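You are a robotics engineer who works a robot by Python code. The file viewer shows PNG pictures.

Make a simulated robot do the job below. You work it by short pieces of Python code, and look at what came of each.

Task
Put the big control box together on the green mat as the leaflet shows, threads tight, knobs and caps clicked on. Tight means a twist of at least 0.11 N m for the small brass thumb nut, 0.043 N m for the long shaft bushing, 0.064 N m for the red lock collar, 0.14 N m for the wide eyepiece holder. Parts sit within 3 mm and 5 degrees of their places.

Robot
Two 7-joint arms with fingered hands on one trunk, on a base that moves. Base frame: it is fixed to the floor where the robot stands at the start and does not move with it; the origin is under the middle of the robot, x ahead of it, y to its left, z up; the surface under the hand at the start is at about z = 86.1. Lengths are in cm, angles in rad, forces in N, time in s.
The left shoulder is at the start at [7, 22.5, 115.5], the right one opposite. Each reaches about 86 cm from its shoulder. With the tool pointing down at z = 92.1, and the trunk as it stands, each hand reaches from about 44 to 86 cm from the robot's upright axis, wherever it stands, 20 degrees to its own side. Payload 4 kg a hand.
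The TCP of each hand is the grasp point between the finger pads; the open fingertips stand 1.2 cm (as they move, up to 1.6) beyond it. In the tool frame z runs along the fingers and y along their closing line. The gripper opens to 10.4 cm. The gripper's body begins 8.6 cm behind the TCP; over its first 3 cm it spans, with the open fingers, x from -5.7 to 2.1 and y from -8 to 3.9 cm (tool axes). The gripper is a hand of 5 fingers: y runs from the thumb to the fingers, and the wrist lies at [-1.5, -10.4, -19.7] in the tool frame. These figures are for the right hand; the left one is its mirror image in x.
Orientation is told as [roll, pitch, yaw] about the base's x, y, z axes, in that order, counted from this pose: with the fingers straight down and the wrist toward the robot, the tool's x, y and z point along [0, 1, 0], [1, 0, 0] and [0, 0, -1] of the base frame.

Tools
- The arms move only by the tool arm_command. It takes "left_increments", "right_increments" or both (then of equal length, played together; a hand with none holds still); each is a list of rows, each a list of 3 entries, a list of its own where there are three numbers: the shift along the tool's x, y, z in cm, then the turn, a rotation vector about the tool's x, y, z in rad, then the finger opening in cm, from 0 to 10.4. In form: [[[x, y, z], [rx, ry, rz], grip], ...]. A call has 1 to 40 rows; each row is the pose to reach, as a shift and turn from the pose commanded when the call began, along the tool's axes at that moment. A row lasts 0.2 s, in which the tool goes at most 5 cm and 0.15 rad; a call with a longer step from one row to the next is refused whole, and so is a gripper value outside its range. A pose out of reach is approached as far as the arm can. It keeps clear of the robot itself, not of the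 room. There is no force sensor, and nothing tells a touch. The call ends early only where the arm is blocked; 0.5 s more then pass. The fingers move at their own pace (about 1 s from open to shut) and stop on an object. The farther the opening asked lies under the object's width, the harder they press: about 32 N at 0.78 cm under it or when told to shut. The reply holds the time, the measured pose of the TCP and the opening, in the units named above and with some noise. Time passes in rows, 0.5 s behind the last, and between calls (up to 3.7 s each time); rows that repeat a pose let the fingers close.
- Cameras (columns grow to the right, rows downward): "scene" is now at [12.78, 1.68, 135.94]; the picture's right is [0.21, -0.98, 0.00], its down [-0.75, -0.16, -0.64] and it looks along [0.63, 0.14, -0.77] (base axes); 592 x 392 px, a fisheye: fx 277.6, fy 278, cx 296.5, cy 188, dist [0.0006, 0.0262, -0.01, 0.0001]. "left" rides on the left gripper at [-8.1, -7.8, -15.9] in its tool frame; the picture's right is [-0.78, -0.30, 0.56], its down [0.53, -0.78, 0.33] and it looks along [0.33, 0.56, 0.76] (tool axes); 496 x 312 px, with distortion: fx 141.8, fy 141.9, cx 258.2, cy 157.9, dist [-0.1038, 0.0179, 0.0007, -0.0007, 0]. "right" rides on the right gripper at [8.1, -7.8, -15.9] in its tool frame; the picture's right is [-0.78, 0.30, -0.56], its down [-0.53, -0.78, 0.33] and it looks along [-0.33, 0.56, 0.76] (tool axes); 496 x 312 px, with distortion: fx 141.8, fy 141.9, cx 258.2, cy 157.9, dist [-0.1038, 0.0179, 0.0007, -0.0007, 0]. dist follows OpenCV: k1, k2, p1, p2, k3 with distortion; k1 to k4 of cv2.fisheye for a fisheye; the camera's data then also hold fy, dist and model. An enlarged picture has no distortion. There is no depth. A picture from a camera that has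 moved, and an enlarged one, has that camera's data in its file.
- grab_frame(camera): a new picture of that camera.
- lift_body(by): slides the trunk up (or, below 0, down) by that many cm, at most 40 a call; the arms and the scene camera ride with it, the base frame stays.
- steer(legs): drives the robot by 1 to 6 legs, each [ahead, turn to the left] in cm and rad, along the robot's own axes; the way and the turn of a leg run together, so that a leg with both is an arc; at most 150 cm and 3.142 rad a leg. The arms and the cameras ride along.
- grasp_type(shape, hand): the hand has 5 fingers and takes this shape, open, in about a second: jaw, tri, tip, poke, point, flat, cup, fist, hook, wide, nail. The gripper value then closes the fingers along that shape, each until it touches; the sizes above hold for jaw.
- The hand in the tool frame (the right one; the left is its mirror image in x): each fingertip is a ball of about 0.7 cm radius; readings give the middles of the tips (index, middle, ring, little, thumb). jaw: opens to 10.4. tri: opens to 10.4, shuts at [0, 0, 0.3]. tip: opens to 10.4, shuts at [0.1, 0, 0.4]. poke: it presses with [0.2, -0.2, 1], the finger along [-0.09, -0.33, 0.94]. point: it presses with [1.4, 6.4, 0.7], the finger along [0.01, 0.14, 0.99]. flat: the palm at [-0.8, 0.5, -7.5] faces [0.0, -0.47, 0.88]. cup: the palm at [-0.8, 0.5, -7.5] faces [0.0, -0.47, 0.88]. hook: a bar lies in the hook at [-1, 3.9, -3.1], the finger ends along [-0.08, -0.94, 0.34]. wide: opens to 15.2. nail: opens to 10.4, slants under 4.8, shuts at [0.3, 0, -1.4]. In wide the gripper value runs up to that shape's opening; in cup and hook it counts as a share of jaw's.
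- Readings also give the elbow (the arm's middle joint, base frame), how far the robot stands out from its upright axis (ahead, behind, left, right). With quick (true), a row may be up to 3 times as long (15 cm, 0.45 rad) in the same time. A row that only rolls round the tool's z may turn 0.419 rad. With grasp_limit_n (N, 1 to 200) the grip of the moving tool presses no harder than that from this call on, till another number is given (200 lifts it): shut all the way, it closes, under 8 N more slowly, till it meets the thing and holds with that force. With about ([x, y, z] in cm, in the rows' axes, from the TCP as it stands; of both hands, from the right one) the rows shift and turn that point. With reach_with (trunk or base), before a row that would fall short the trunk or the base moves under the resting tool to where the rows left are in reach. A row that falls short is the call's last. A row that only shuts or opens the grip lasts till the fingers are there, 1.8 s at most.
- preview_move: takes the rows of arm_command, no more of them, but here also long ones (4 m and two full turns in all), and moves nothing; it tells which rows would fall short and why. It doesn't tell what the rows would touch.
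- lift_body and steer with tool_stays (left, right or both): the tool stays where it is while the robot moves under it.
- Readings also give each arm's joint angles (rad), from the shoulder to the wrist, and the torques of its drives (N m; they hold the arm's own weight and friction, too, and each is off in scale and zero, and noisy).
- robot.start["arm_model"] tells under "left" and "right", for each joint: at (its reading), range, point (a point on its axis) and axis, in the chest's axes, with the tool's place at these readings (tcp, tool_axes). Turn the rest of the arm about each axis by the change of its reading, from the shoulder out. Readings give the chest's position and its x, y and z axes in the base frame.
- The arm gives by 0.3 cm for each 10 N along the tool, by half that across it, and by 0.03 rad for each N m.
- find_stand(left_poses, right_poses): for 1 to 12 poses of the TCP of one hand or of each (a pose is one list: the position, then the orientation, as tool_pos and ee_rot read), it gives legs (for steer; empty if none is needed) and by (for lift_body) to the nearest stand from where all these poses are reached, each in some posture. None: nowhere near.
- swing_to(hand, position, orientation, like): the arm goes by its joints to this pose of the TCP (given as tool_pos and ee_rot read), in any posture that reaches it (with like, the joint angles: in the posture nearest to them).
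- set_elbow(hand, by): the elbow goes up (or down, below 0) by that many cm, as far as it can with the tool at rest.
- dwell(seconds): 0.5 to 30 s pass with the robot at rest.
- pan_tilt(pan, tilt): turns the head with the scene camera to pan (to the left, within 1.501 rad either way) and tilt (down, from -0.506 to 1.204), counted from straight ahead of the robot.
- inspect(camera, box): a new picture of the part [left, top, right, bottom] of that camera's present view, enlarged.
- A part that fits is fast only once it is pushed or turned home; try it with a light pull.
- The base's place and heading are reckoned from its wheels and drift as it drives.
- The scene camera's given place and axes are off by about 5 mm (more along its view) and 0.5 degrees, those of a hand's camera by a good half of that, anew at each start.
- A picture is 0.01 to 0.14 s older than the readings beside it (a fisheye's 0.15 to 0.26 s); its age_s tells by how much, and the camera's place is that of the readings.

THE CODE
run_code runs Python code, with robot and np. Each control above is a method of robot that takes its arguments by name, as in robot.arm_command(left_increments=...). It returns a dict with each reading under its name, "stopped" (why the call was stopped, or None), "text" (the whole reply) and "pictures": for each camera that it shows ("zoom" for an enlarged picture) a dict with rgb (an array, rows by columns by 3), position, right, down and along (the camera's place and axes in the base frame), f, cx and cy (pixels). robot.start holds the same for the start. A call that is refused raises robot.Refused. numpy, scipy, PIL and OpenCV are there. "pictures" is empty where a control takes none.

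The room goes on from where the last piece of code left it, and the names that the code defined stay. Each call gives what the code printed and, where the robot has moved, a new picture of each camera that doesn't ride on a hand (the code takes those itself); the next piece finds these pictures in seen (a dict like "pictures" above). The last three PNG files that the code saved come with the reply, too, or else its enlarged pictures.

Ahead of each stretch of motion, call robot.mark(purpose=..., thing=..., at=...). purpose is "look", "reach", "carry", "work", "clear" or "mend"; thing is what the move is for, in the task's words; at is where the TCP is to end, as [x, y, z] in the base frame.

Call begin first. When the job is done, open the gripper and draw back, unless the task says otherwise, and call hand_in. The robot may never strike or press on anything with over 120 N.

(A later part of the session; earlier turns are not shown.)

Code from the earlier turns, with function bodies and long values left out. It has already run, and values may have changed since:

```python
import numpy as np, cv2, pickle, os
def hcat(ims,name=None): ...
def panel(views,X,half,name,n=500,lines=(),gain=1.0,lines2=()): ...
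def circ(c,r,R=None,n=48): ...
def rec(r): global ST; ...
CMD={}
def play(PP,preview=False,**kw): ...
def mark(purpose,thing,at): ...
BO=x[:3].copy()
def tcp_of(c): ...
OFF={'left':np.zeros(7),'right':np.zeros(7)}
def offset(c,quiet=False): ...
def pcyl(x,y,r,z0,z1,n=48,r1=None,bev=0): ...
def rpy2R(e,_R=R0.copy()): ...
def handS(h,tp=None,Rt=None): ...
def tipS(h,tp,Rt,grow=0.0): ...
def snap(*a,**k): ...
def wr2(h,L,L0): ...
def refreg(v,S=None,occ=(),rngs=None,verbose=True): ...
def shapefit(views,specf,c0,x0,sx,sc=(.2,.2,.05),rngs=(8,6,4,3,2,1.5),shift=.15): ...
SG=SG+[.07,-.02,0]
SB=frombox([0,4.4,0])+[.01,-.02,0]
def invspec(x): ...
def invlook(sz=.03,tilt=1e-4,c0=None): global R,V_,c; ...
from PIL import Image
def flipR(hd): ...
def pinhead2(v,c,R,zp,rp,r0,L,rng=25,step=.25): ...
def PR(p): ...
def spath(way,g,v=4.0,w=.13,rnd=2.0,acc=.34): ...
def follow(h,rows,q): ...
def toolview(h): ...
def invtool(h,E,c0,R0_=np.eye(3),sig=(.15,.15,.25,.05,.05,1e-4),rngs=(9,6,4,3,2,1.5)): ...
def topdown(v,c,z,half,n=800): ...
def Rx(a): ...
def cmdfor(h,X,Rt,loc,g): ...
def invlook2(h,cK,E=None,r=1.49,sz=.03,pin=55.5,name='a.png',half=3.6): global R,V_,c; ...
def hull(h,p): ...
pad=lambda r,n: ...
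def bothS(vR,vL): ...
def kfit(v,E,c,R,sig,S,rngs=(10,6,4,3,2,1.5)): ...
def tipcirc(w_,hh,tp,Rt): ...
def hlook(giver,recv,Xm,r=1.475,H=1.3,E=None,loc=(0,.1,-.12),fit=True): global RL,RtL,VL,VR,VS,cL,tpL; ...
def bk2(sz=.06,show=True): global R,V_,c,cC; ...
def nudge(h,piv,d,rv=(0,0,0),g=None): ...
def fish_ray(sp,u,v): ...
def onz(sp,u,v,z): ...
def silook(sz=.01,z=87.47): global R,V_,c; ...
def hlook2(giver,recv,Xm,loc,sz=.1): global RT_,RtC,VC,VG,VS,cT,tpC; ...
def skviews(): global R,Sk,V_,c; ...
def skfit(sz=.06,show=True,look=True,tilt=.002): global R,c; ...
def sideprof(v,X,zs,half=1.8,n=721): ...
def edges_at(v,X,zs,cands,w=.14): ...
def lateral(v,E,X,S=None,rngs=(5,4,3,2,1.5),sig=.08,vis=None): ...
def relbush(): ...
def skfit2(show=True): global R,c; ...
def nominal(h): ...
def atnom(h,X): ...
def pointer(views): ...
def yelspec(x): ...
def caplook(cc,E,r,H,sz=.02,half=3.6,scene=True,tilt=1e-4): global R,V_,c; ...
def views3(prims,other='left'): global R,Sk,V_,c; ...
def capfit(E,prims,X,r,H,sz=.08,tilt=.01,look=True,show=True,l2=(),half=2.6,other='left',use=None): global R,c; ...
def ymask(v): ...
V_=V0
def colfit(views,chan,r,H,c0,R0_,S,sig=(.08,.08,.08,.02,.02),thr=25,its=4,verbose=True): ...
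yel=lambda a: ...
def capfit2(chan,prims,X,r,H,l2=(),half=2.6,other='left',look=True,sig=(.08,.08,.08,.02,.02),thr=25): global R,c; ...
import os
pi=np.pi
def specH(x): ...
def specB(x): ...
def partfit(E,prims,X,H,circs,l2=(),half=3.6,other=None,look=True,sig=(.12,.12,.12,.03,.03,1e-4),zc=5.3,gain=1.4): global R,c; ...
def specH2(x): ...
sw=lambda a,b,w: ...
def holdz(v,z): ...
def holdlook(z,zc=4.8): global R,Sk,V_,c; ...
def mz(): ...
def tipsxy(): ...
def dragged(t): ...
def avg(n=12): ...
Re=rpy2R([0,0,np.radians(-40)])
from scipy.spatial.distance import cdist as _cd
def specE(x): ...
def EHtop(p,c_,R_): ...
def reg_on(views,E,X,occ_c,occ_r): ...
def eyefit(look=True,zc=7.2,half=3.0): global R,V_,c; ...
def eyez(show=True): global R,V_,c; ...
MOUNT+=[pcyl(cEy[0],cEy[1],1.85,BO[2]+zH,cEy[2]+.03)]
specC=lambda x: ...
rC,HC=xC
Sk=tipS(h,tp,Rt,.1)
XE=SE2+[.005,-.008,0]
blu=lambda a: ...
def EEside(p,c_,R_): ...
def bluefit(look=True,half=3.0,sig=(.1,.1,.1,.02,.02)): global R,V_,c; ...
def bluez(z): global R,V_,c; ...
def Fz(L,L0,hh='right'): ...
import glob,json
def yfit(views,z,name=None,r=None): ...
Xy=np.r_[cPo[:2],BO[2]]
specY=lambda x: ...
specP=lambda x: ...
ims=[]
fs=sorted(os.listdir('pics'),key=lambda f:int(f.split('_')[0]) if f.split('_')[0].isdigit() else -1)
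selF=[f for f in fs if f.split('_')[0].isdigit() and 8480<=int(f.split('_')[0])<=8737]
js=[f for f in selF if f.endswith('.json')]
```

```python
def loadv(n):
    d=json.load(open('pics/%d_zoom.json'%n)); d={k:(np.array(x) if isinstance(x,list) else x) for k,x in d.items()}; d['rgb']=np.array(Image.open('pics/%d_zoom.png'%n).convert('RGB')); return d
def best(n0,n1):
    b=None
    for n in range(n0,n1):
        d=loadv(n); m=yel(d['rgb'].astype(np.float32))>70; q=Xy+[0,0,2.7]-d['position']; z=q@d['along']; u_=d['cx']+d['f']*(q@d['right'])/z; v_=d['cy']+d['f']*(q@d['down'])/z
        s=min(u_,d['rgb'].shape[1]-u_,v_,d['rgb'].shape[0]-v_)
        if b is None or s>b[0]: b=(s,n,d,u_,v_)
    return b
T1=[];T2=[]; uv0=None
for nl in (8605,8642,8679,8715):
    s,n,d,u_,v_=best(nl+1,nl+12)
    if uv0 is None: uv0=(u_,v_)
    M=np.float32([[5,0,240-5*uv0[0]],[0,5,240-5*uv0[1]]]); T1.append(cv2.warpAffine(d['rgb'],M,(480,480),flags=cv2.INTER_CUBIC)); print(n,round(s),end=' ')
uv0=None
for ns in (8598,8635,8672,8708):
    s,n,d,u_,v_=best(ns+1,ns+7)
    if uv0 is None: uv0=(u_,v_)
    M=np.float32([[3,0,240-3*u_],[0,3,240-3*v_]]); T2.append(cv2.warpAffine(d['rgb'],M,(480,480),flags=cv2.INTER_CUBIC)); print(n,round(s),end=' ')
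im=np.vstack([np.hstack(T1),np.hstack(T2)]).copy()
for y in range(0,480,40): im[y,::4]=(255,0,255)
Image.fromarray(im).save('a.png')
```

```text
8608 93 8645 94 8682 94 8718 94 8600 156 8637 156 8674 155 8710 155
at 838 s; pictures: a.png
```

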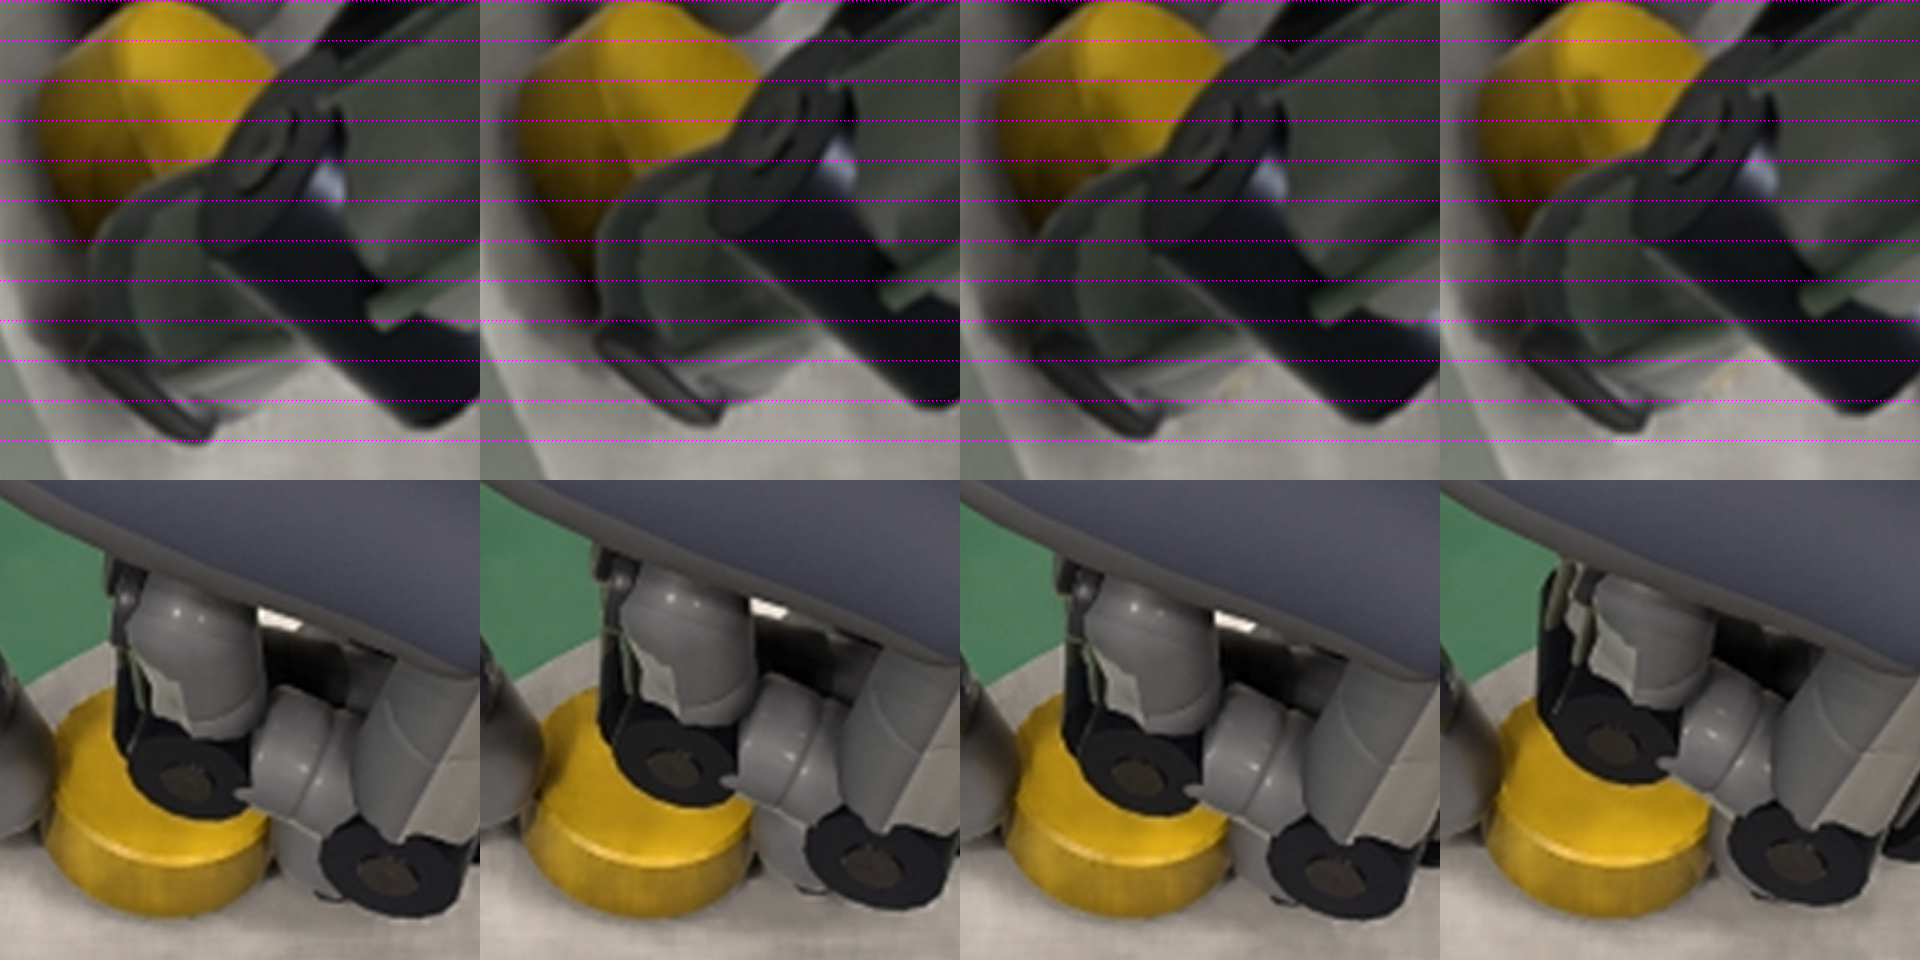

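```python
MOUNT+=[pcyl(XE[0],XE[1],2.07,BO[2]+8.8,BO[2]+9.8)]; MP=np.vstack(MOUNT)
r0=CMD['right'].copy(); r1=r0.copy(); r1[2]-=.2; r1[6]=5.2; r2=r1.copy(); r2[2]+=.05
Pr=spath([PR(r2),(r2[:3]+[0,0,3.2],Re),(np.array([47.5,-4,105]),Re),(np.array([48,-30,105]),rpy2R([0,0,np.radians(-15)]))],5.2,v=3.4,rnd=1.3)
Aq=np.vstack([r1,r2,r2,Pr])
cYt=Xy+[-.02,.01,3.075]; Rl=rpy2R([0,0,np.radians(-38)]); OFF['left'][:3]=[.06,-.18,0]; tipP=np.array([-.2,-.2,1.0])
l0=CMD['left'].copy(); pP=cmdfor('left',cYt+[0,0,1.0],Rl,tipP,l0[6])
Pl=spath([PR(l0),(pP[:3]+[.8,4,5.5],Rl),(pP[:3]+[0,0,1.6],Rl),PR(pP)],l0[6],v=3.0,rnd=1.3)
n=max(len(Aq),len(Pl)+9); Bq=np.vstack([np.tile(l0,(n-len(Pl)-1,1)),Pl,Pl[-1:]]); Aq=pad(Aq,n); print(n)
print([round(float(_cd(hull('left',b),hull('right',a)).min()),1) for a,b in zip(Aq,Bq)])
def boxgap(p):
    Q=(MP[MP[:,2]>BO[2]+3.6]-p[:3]-OFF['left'][:3])@rpy2R(p[3:6]); lo=np.array([-2.3,-5.5,-12.9]); hi=np.array([5.8,4.1,1.]); return np.linalg.norm(np.maximum(0,np.maximum(lo-Q,Q-hi)),axis=1).min()
print([round(boxgap(b),1) for b in Bq[-8:]], round(boxgap(pP-np.r_[0,0,1.3,0,0,0,0]),1))
print(play({'right':Aq,'left':Bq},preview=True))
```

```text
21
[7.6, 7.6, 7.6, 7.3, 7.9, 10.6, 13.9, 17.1, 19.5, 21.0, 21.9, 23.1, 24.5, 26.1, 26.3, 26.4, 26.5, 26.3, 25.9, 26.2, 26.2]
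[np.float64(9.2), np.float64(7.3), np.float64(6.0), np.float64(4.4), np.float64(2.4), np.float64(1.5), np.float64(1.3), np.float64(1.3)] 1.3
every row is in reach
left fingertips at the last pose, as now bent (base frame): [[51.9, 10.8, 94.8], [53.0, 12.2, 94.8], [50.8, 15.9, 100.8], [51.4, 16.8, 101.4], [47.2, 15.6, 94.9]]
right fingertips at the last pose, as now bent (base frame): [[50.4, -29.7, 104.6], [50.1, -31.5, 104.6], [46.9, -32.3, 111.5], [46.5, -33.5, 112.0], [45.5, -29.5, 104.7]]
at 838 s; pictures: scene
```

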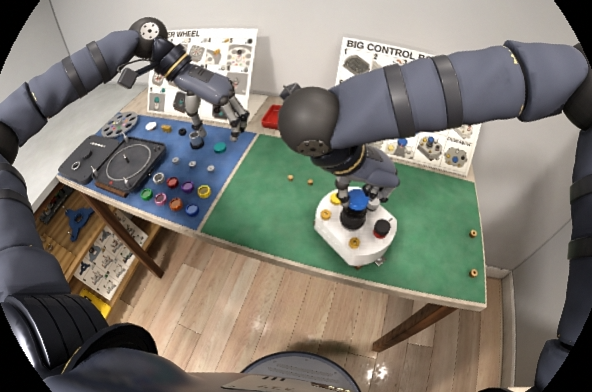

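```python
mark('clear','blue cap',Aq[-1][:3]); play({'right':np.vstack([r1,r2,r2,Pr])})
mark('reach','yellow cap',pP[:3]); rec(robot.grasp_type(shape='poke',hand='left')); h='left'
print(ST['left_shape'],ST['left_finger_gap'],ST['left_fingertips'])
```

```text
poke 0.0 [[-0.18, 0.44, 0.53], [0.92, -0.38, -4.45], [2.54, -0.63, -5.22], [3.89, -0.92, -5.49], [-1.14, 0.11, -3.71]]
at 844 s; pictures: scene
```

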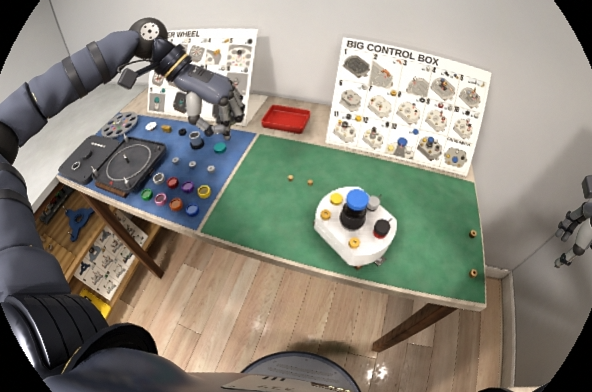

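```python
print(CMD['left'].round(2)); tipP=np.array([-.18,.35,1.3]); l0=CMD['left'].copy(); pP=cmdfor('left',cYt+[0,0,1.0],Rl,tipP,l0[6])
Pl=spath([PR(l0),(pP[:3]+[.8,4,5.5],Rl),(pP[:3]+[0,0,1.6],Rl),PR(pP)],l0[6],v=3.0,rnd=1.3); Pl=np.vstack([Pl,Pl[-1:],Pl[-1:]])
mark('reach','yellow cap',pP[:3]); play({'left':Pl},grasp_limit_n=200); s0=dict(ST); print(ST['left_fingertips'])
def ylook():
    global V_,Sk
    v=snap(h,BO+[1.5,1,2],11,1.2,add=False); S=handS(h,*tcp_of(v)); v=refreg(v,S,(),verbose=False); offset(v,quiet=True); tp,Rt=tcp_of(v)
    V_=[v,refreg(snap('scene',BO+[0,0,2],12,1.2,add=False),S,(),verbose=False)]; Sk=tipS(h,tp,Rt,.12)
    c_,R_=colfit(V_,yel,1.27,.94,Xy+[-.02,.015,3.06],np.eye(3),Sk,(.01,.01,.12,.003,.003),25)
    tip=tp+Rt@np.array(ST[h+'_fingertips'][0]); print('cap top',(c_-Xy).round(3),'tip centre',(tip-c_).round(2),'off',OFF[h][:3].round(2))
    hcat([panel([w_],Xy+[0,0,3.2],3.0,None,800,gain=1.1,lines=[circ(c_,1.27,R_),circ(c_-.94*R_[:,2],1.27,R_)]) for w_ in V_],'a.png'); return tip-c_
dT=ylook()
```

```text
[ 45.    37.   105.     0.     0.    -1.22   5.3 ]
[[-0.22, 0.07, 0.43], [0.94, -0.33, -4.72], [2.49, -0.74, -5.48], [3.7, -0.84, -6.18], [-0.6, -0.3, -4.03]]
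  colour fit [59, 65] rms 0.016
cap top [-0.02   0.024  3.099] tip centre [-0.42 -0.02  1.78] off [-0.11 -0.33 -0.07]
at 848 s; pictures: scene, a.png
```

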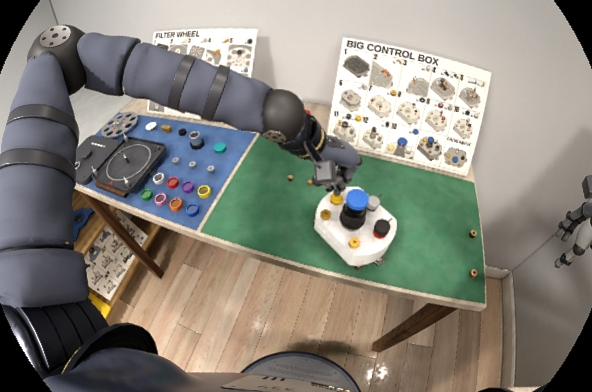

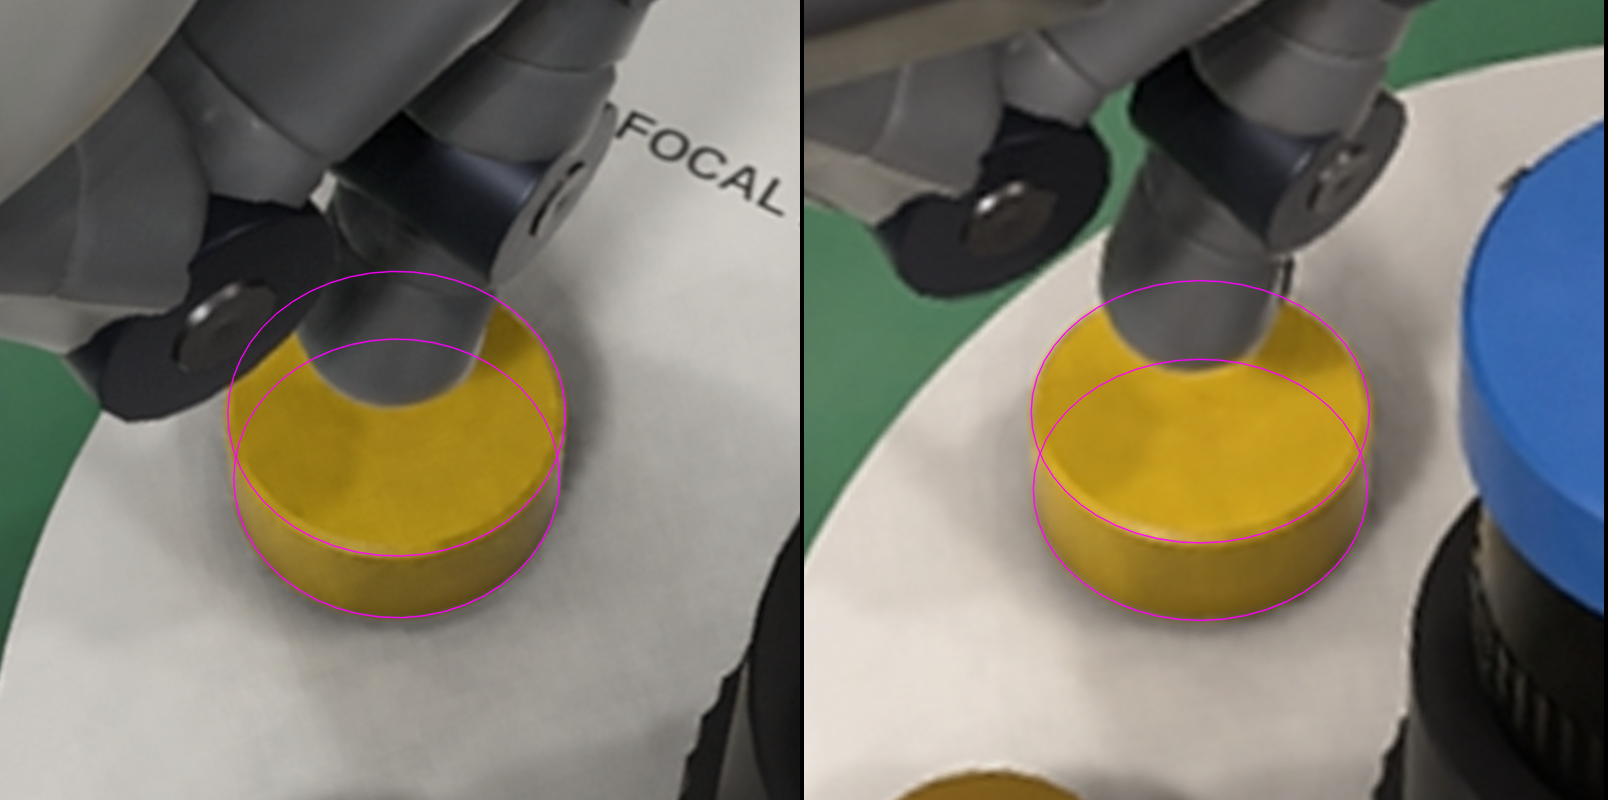

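```python
a0=CMD[h].copy(); q=nudge(h,cYt,[.35,0,-1.5]); P=np.array([a0+(q-a0)*f for f in (.3,.6,.8,1,1,1)]); P[0,:2]=(a0[:2]+q[:2])/2; P[1:,:2]=q[:2]
mark('work','yellow cap',q[:3]); play({h:P}); w,Rt=wr2(h,ST,s0); dT=ylook(); print(ST['left_fingertips'][0])
```

```text
F tool [-0.5 -1.1 10. ] Mz -0.115 +- 0.071 res [-0.  -3.1  2.6 -0.1 -0.4 -1.4  0.2]
  colour fit [54, 64] rms 0.014
cap top [-0.019  0.022  3.109] tip centre [0.   0.05 0.89] off [-0.01 -0.29  0.43]
[-0.22, 0.03, 0.3]
at 849 s; pictures: scene, a.png
```

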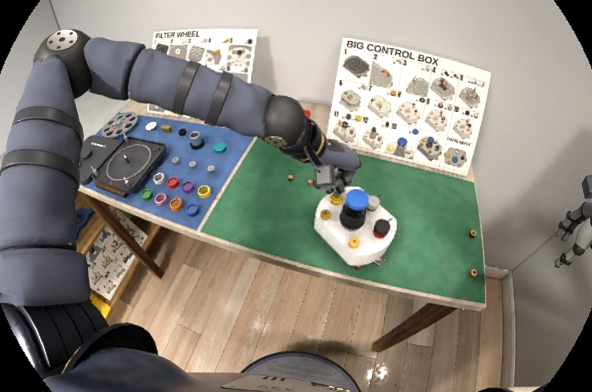

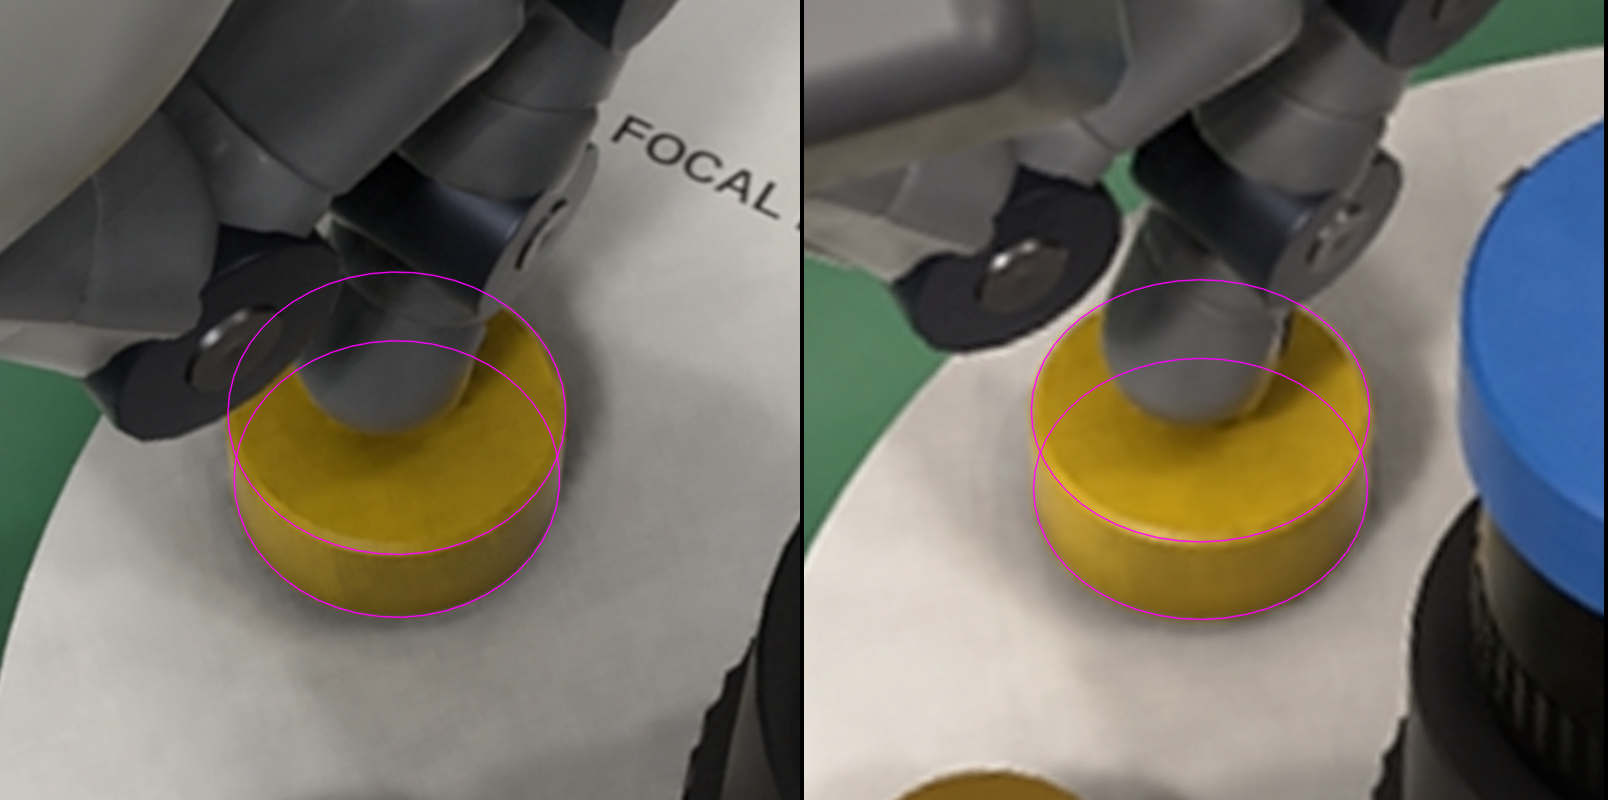

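```python
q=nudge(h,cYt,[0,0,-.45]); mark('work','yellow cap',q[:3]); play({h:np.array([(q+CMD[h])/2,q,q,q])}); w,Rt=wr2(h,ST,s0); dT=ylook(); print(ST['left_fingertips'][0])
```

```text
F tool [-1.3 -1.1 18.2] Mz -0.183 +- 0.074 res [ 0.7 -3.7  3.8  0.  -0.6 -2.   0.2]
  colour fit [54, 66] rms 0.013
cap top [-0.022  0.023  3.096] tip centre [0.03 0.06 0.98] off [ 0.12 -0.37  0.84]
[-0.21, -0.12, 0.19]
at 851 s; pictures: scene, a.png
```

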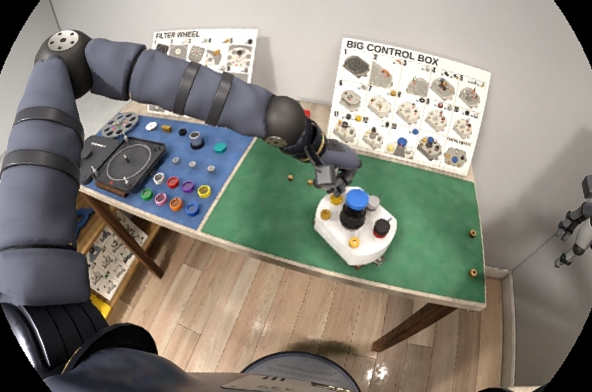

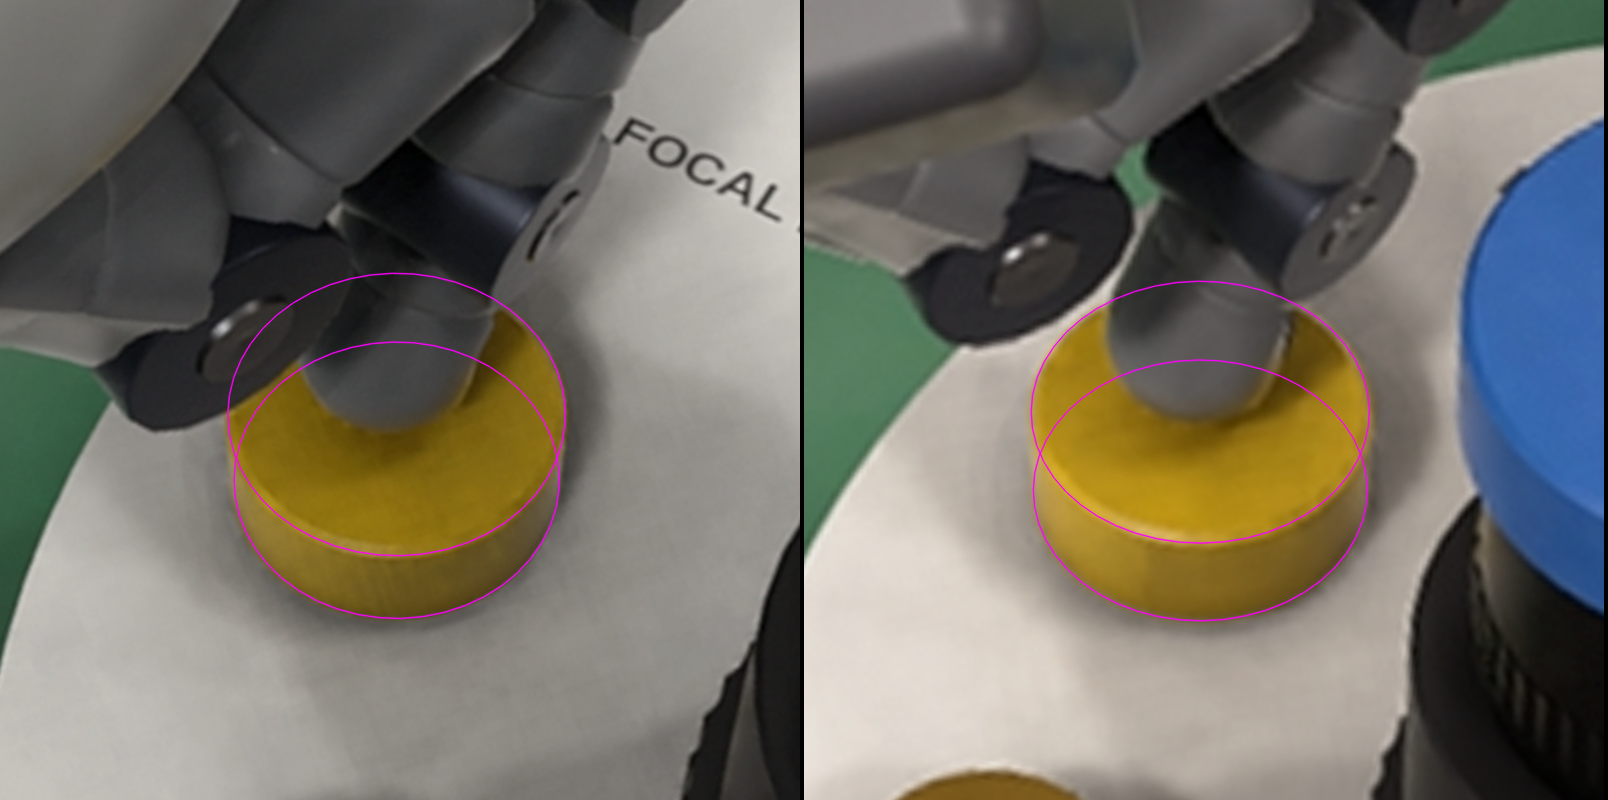

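```python
l0=CMD[h].copy(); Rl2=rpy2R([0,0,np.radians(-60)]); pe=np.array([45,37,106.])
Pl=spath([PR(l0),(l0[:3]+[0,0,3.2],Rl),(l0[:3]+[.8,4.5,7.5],Rl),(pe,Rl2)],l0[6],v=3.2,rnd=1.3)
mark('clear','yellow cap',pe); play({h:Pl}); rec(robot.grasp_type(shape='jaw',hand='left'))
print(ST['left_tool_pos'],ST['left_finger_gap'],ST['right_tool_pos'],ST['right_finger_gap'],ST['time_s'])
Sk=tipS('left',np.array(ST['left_tool_pos']),Rl2,.1)
vF=refreg(snap('scene',BO+[0,0,3],14,1.2,add=False),handS('right'),(),verbose=True)
V_=[vF]
try:
    vL=refreg(snap('left',BO+[0,0,3],14,1.2,add=False),handS('left'),(),verbose=True); V_.append(vL)
except Exception as e: print(e)
c_,R_=colfit(V_,blu,rC,HC,XE+[0,0,9.78],np.eye(3),Sk,(.02,.02,.12,.02,.02),20); print('blue',(c_-XE).round(3),np.degrees(R_[:2,2]).round(1))
hcat([panel([w_],BO+[0,0,3],12,None,950,gain=1.15) for w_ in V_],'a.png')
r=robot.inspect(camera='scene',box=[385,128,480,178]); im=Image.fromarray(r['pictures']['zoom']['rgb']); im.resize((1184,int(1184*im.height/im.width)),Image.LANCZOS).save('b.png')
```

```text
[44.89, 36.86, 105.95] 9.57 [47.89, -30.14, 105.01] 5.17 854.3
  fit: [('203/255', 0.27)]
  cams [([0.0, 0.0, 0.01], [0.1, 0.1, -0.2])]
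  reg scene [ 0.   -0.03 -0.  ] [-0.03 -0.21  0.03] [ 3.9  0.2 -0.3]
  fit: [('202/247', 0.19)]
  cams [([-0.02, -0.03, 0.03], [1.1, -0.7, -0.0])]
  reg left [-0.04  0.01 -0.02] [-0.07 -0.03  0.03] [ 1.3 -0.8 -0. ]
  colour fit [84, 91] rms 0.020
blue [ 0.017 -0.013  9.758] [0. 1.]
at 855 s; pictures: scene, a.png, b.png
```

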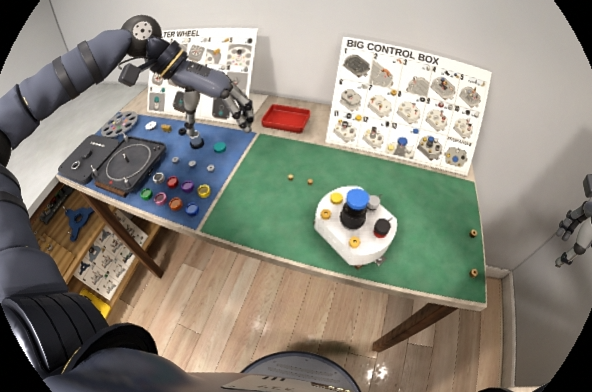

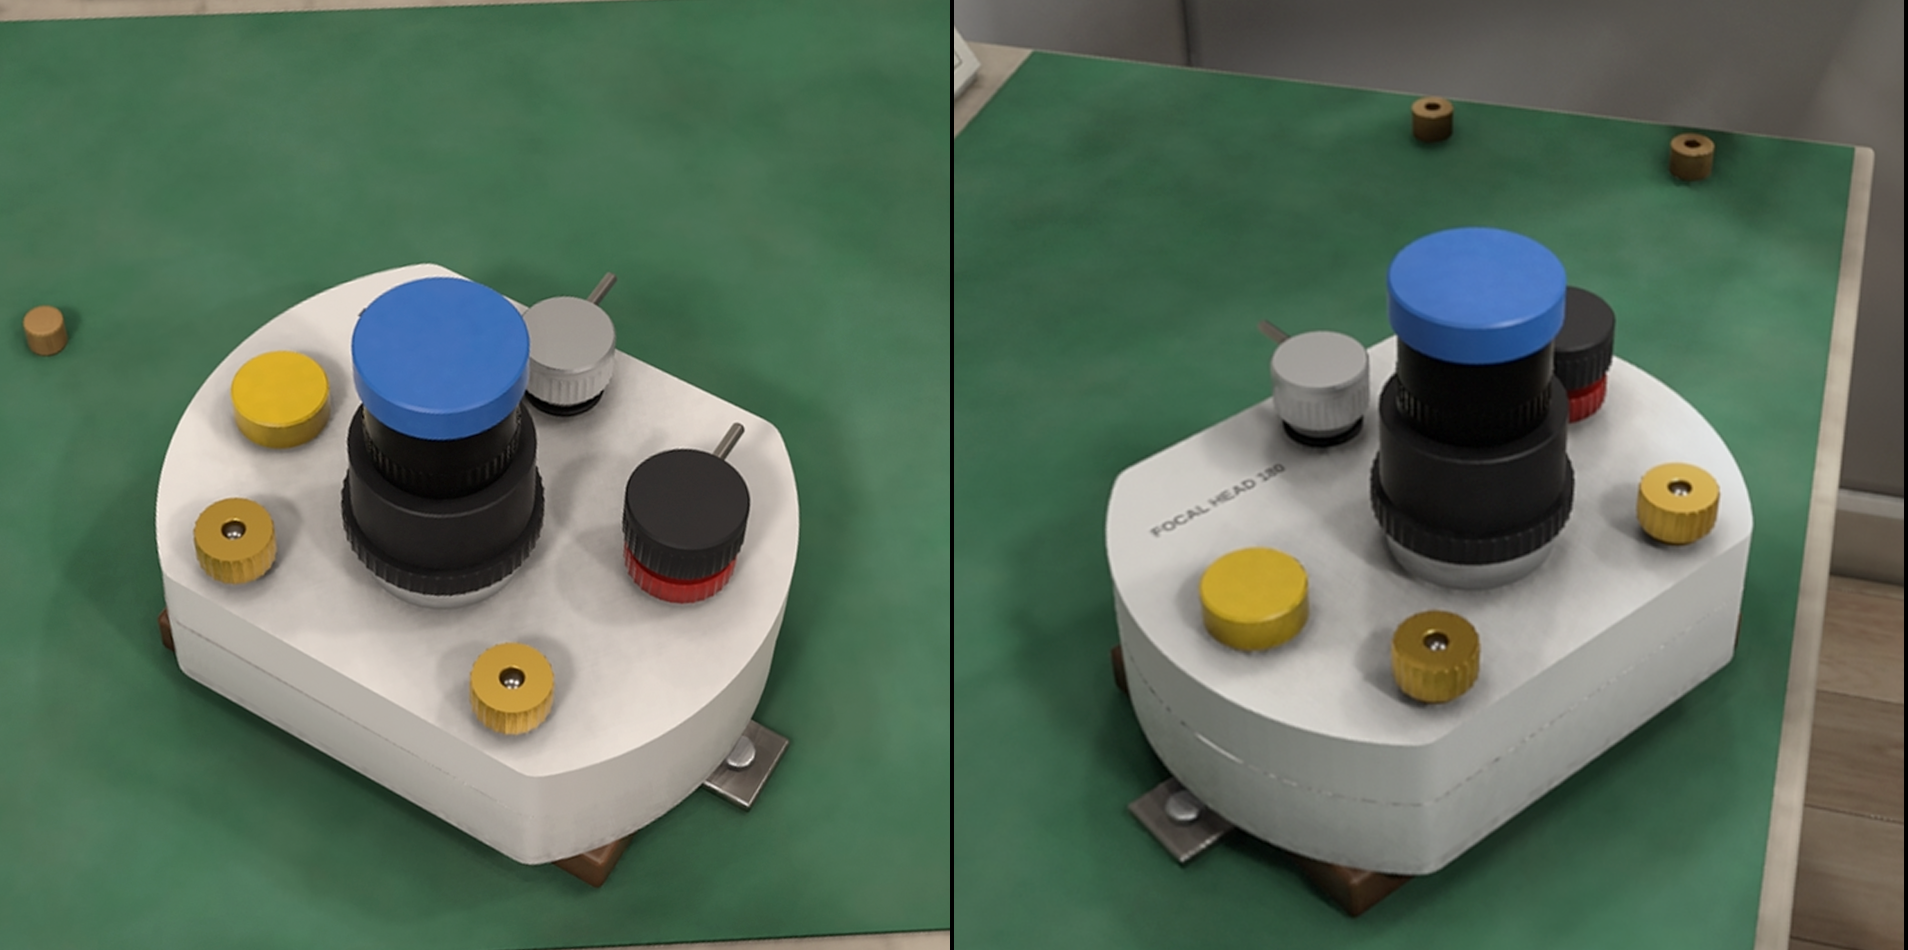

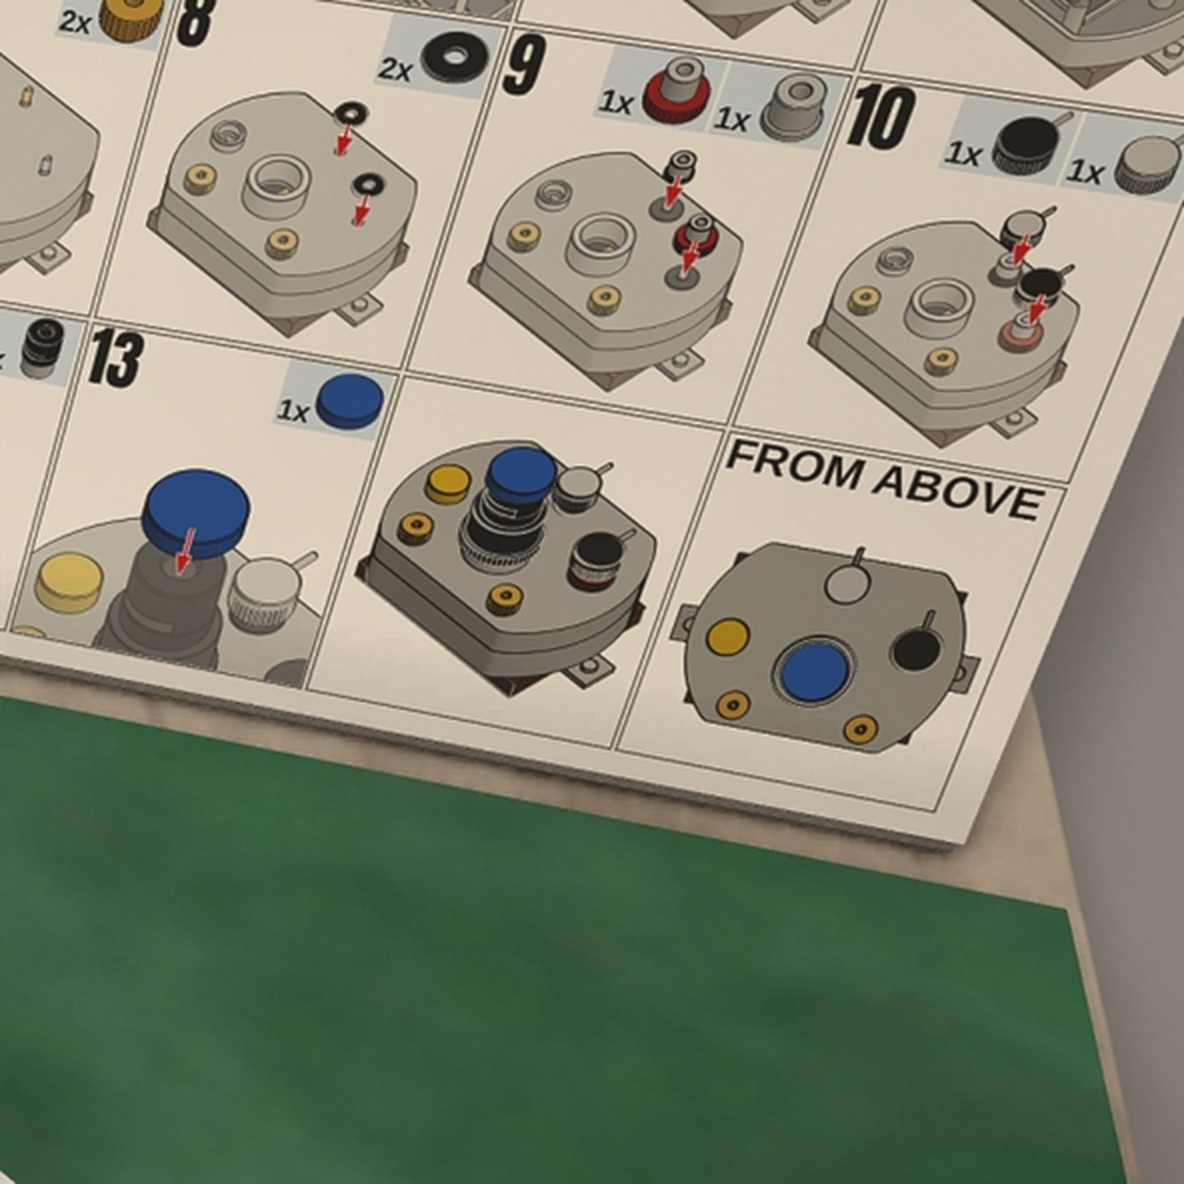

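```python
a=robot.start['pictures']['scene']['rgb']; b=robot.grab_frame(camera='scene')['pictures']['scene']['rgb']
cr_=lambda x:cv2.resize(x[90:310,40:500],None,fx=3.2,fy=3.2,interpolation=cv2.INTER_CUBIC)
Image.fromarray(np.vstack([cr_(a),cr_(b)])).save('a.png')
vd=np.array([np.cos(np.radians(-25.4)),np.sin(np.radians(-25.4)),0]); ims=[]
for S_,zt_,r_ in ((SG,4.83,1.49),(SB,4.19,1.3)):
    X0=np.r_[S_[:2],BO[2]+zt_]; ims.append(panel([vF],X0+vd*.8-[0,0,.5],2.8,None,700,gain=1.3,lines=[circ(X0,r_)],lines2=[np.array([X0-[0,0,.4]+vd*t for t in np.linspace(0,3.4,20)])]))
hcat(ims,'b.png')
```

```text
at 855 s; pictures: a.png, b.png
```

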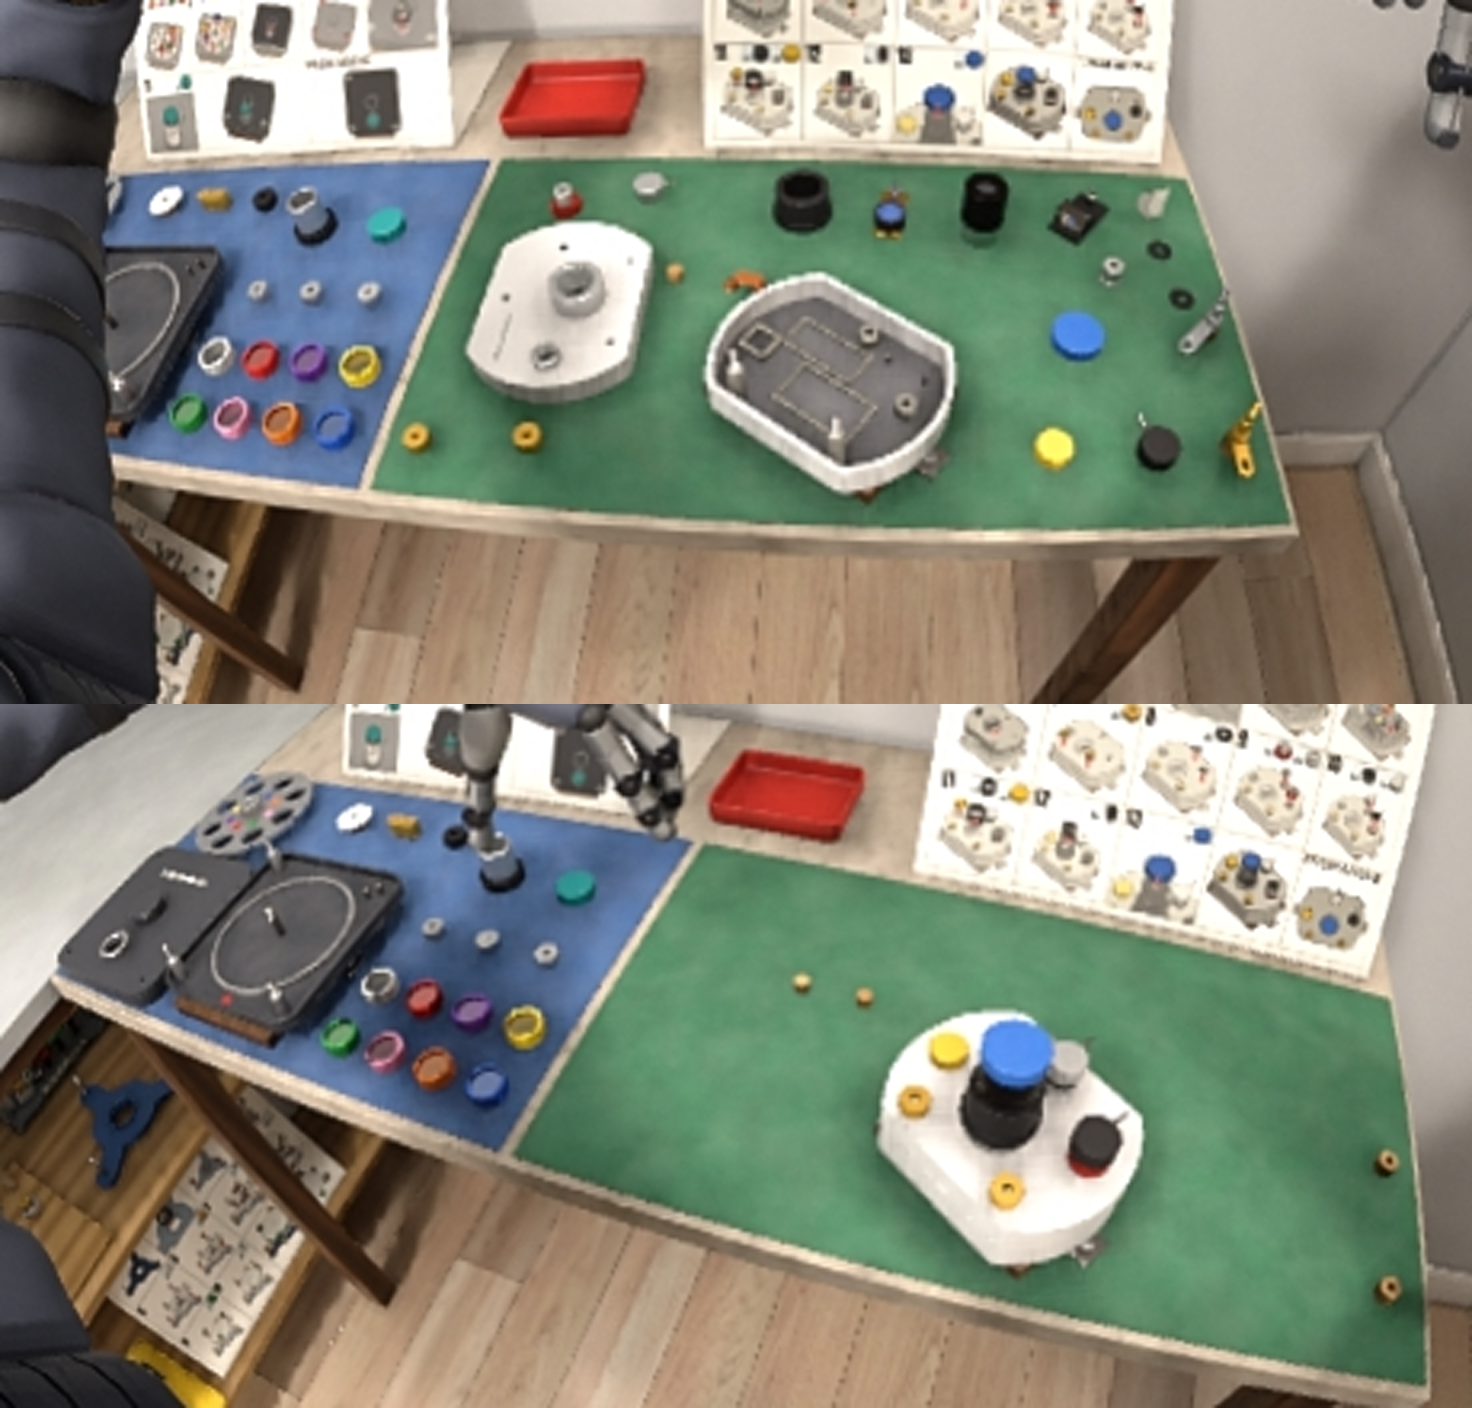

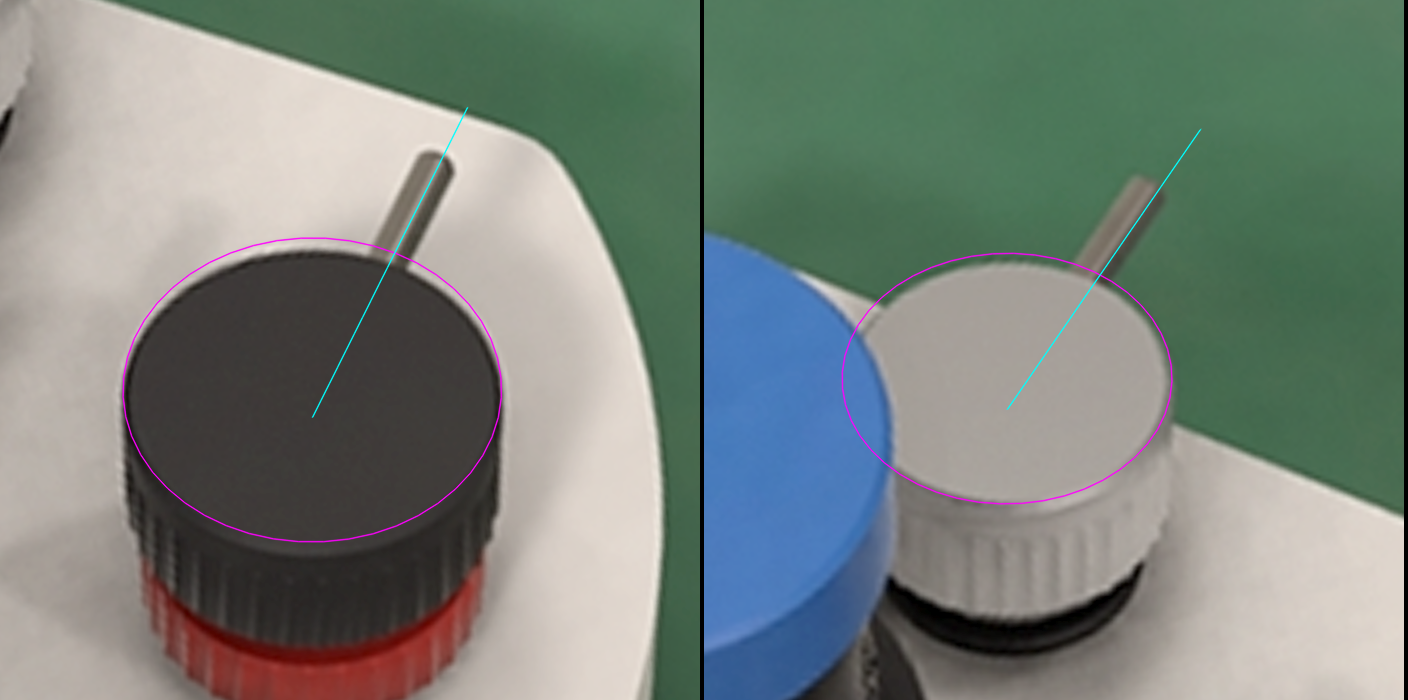

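Request:
hand_in()

```text
Handed in.
```

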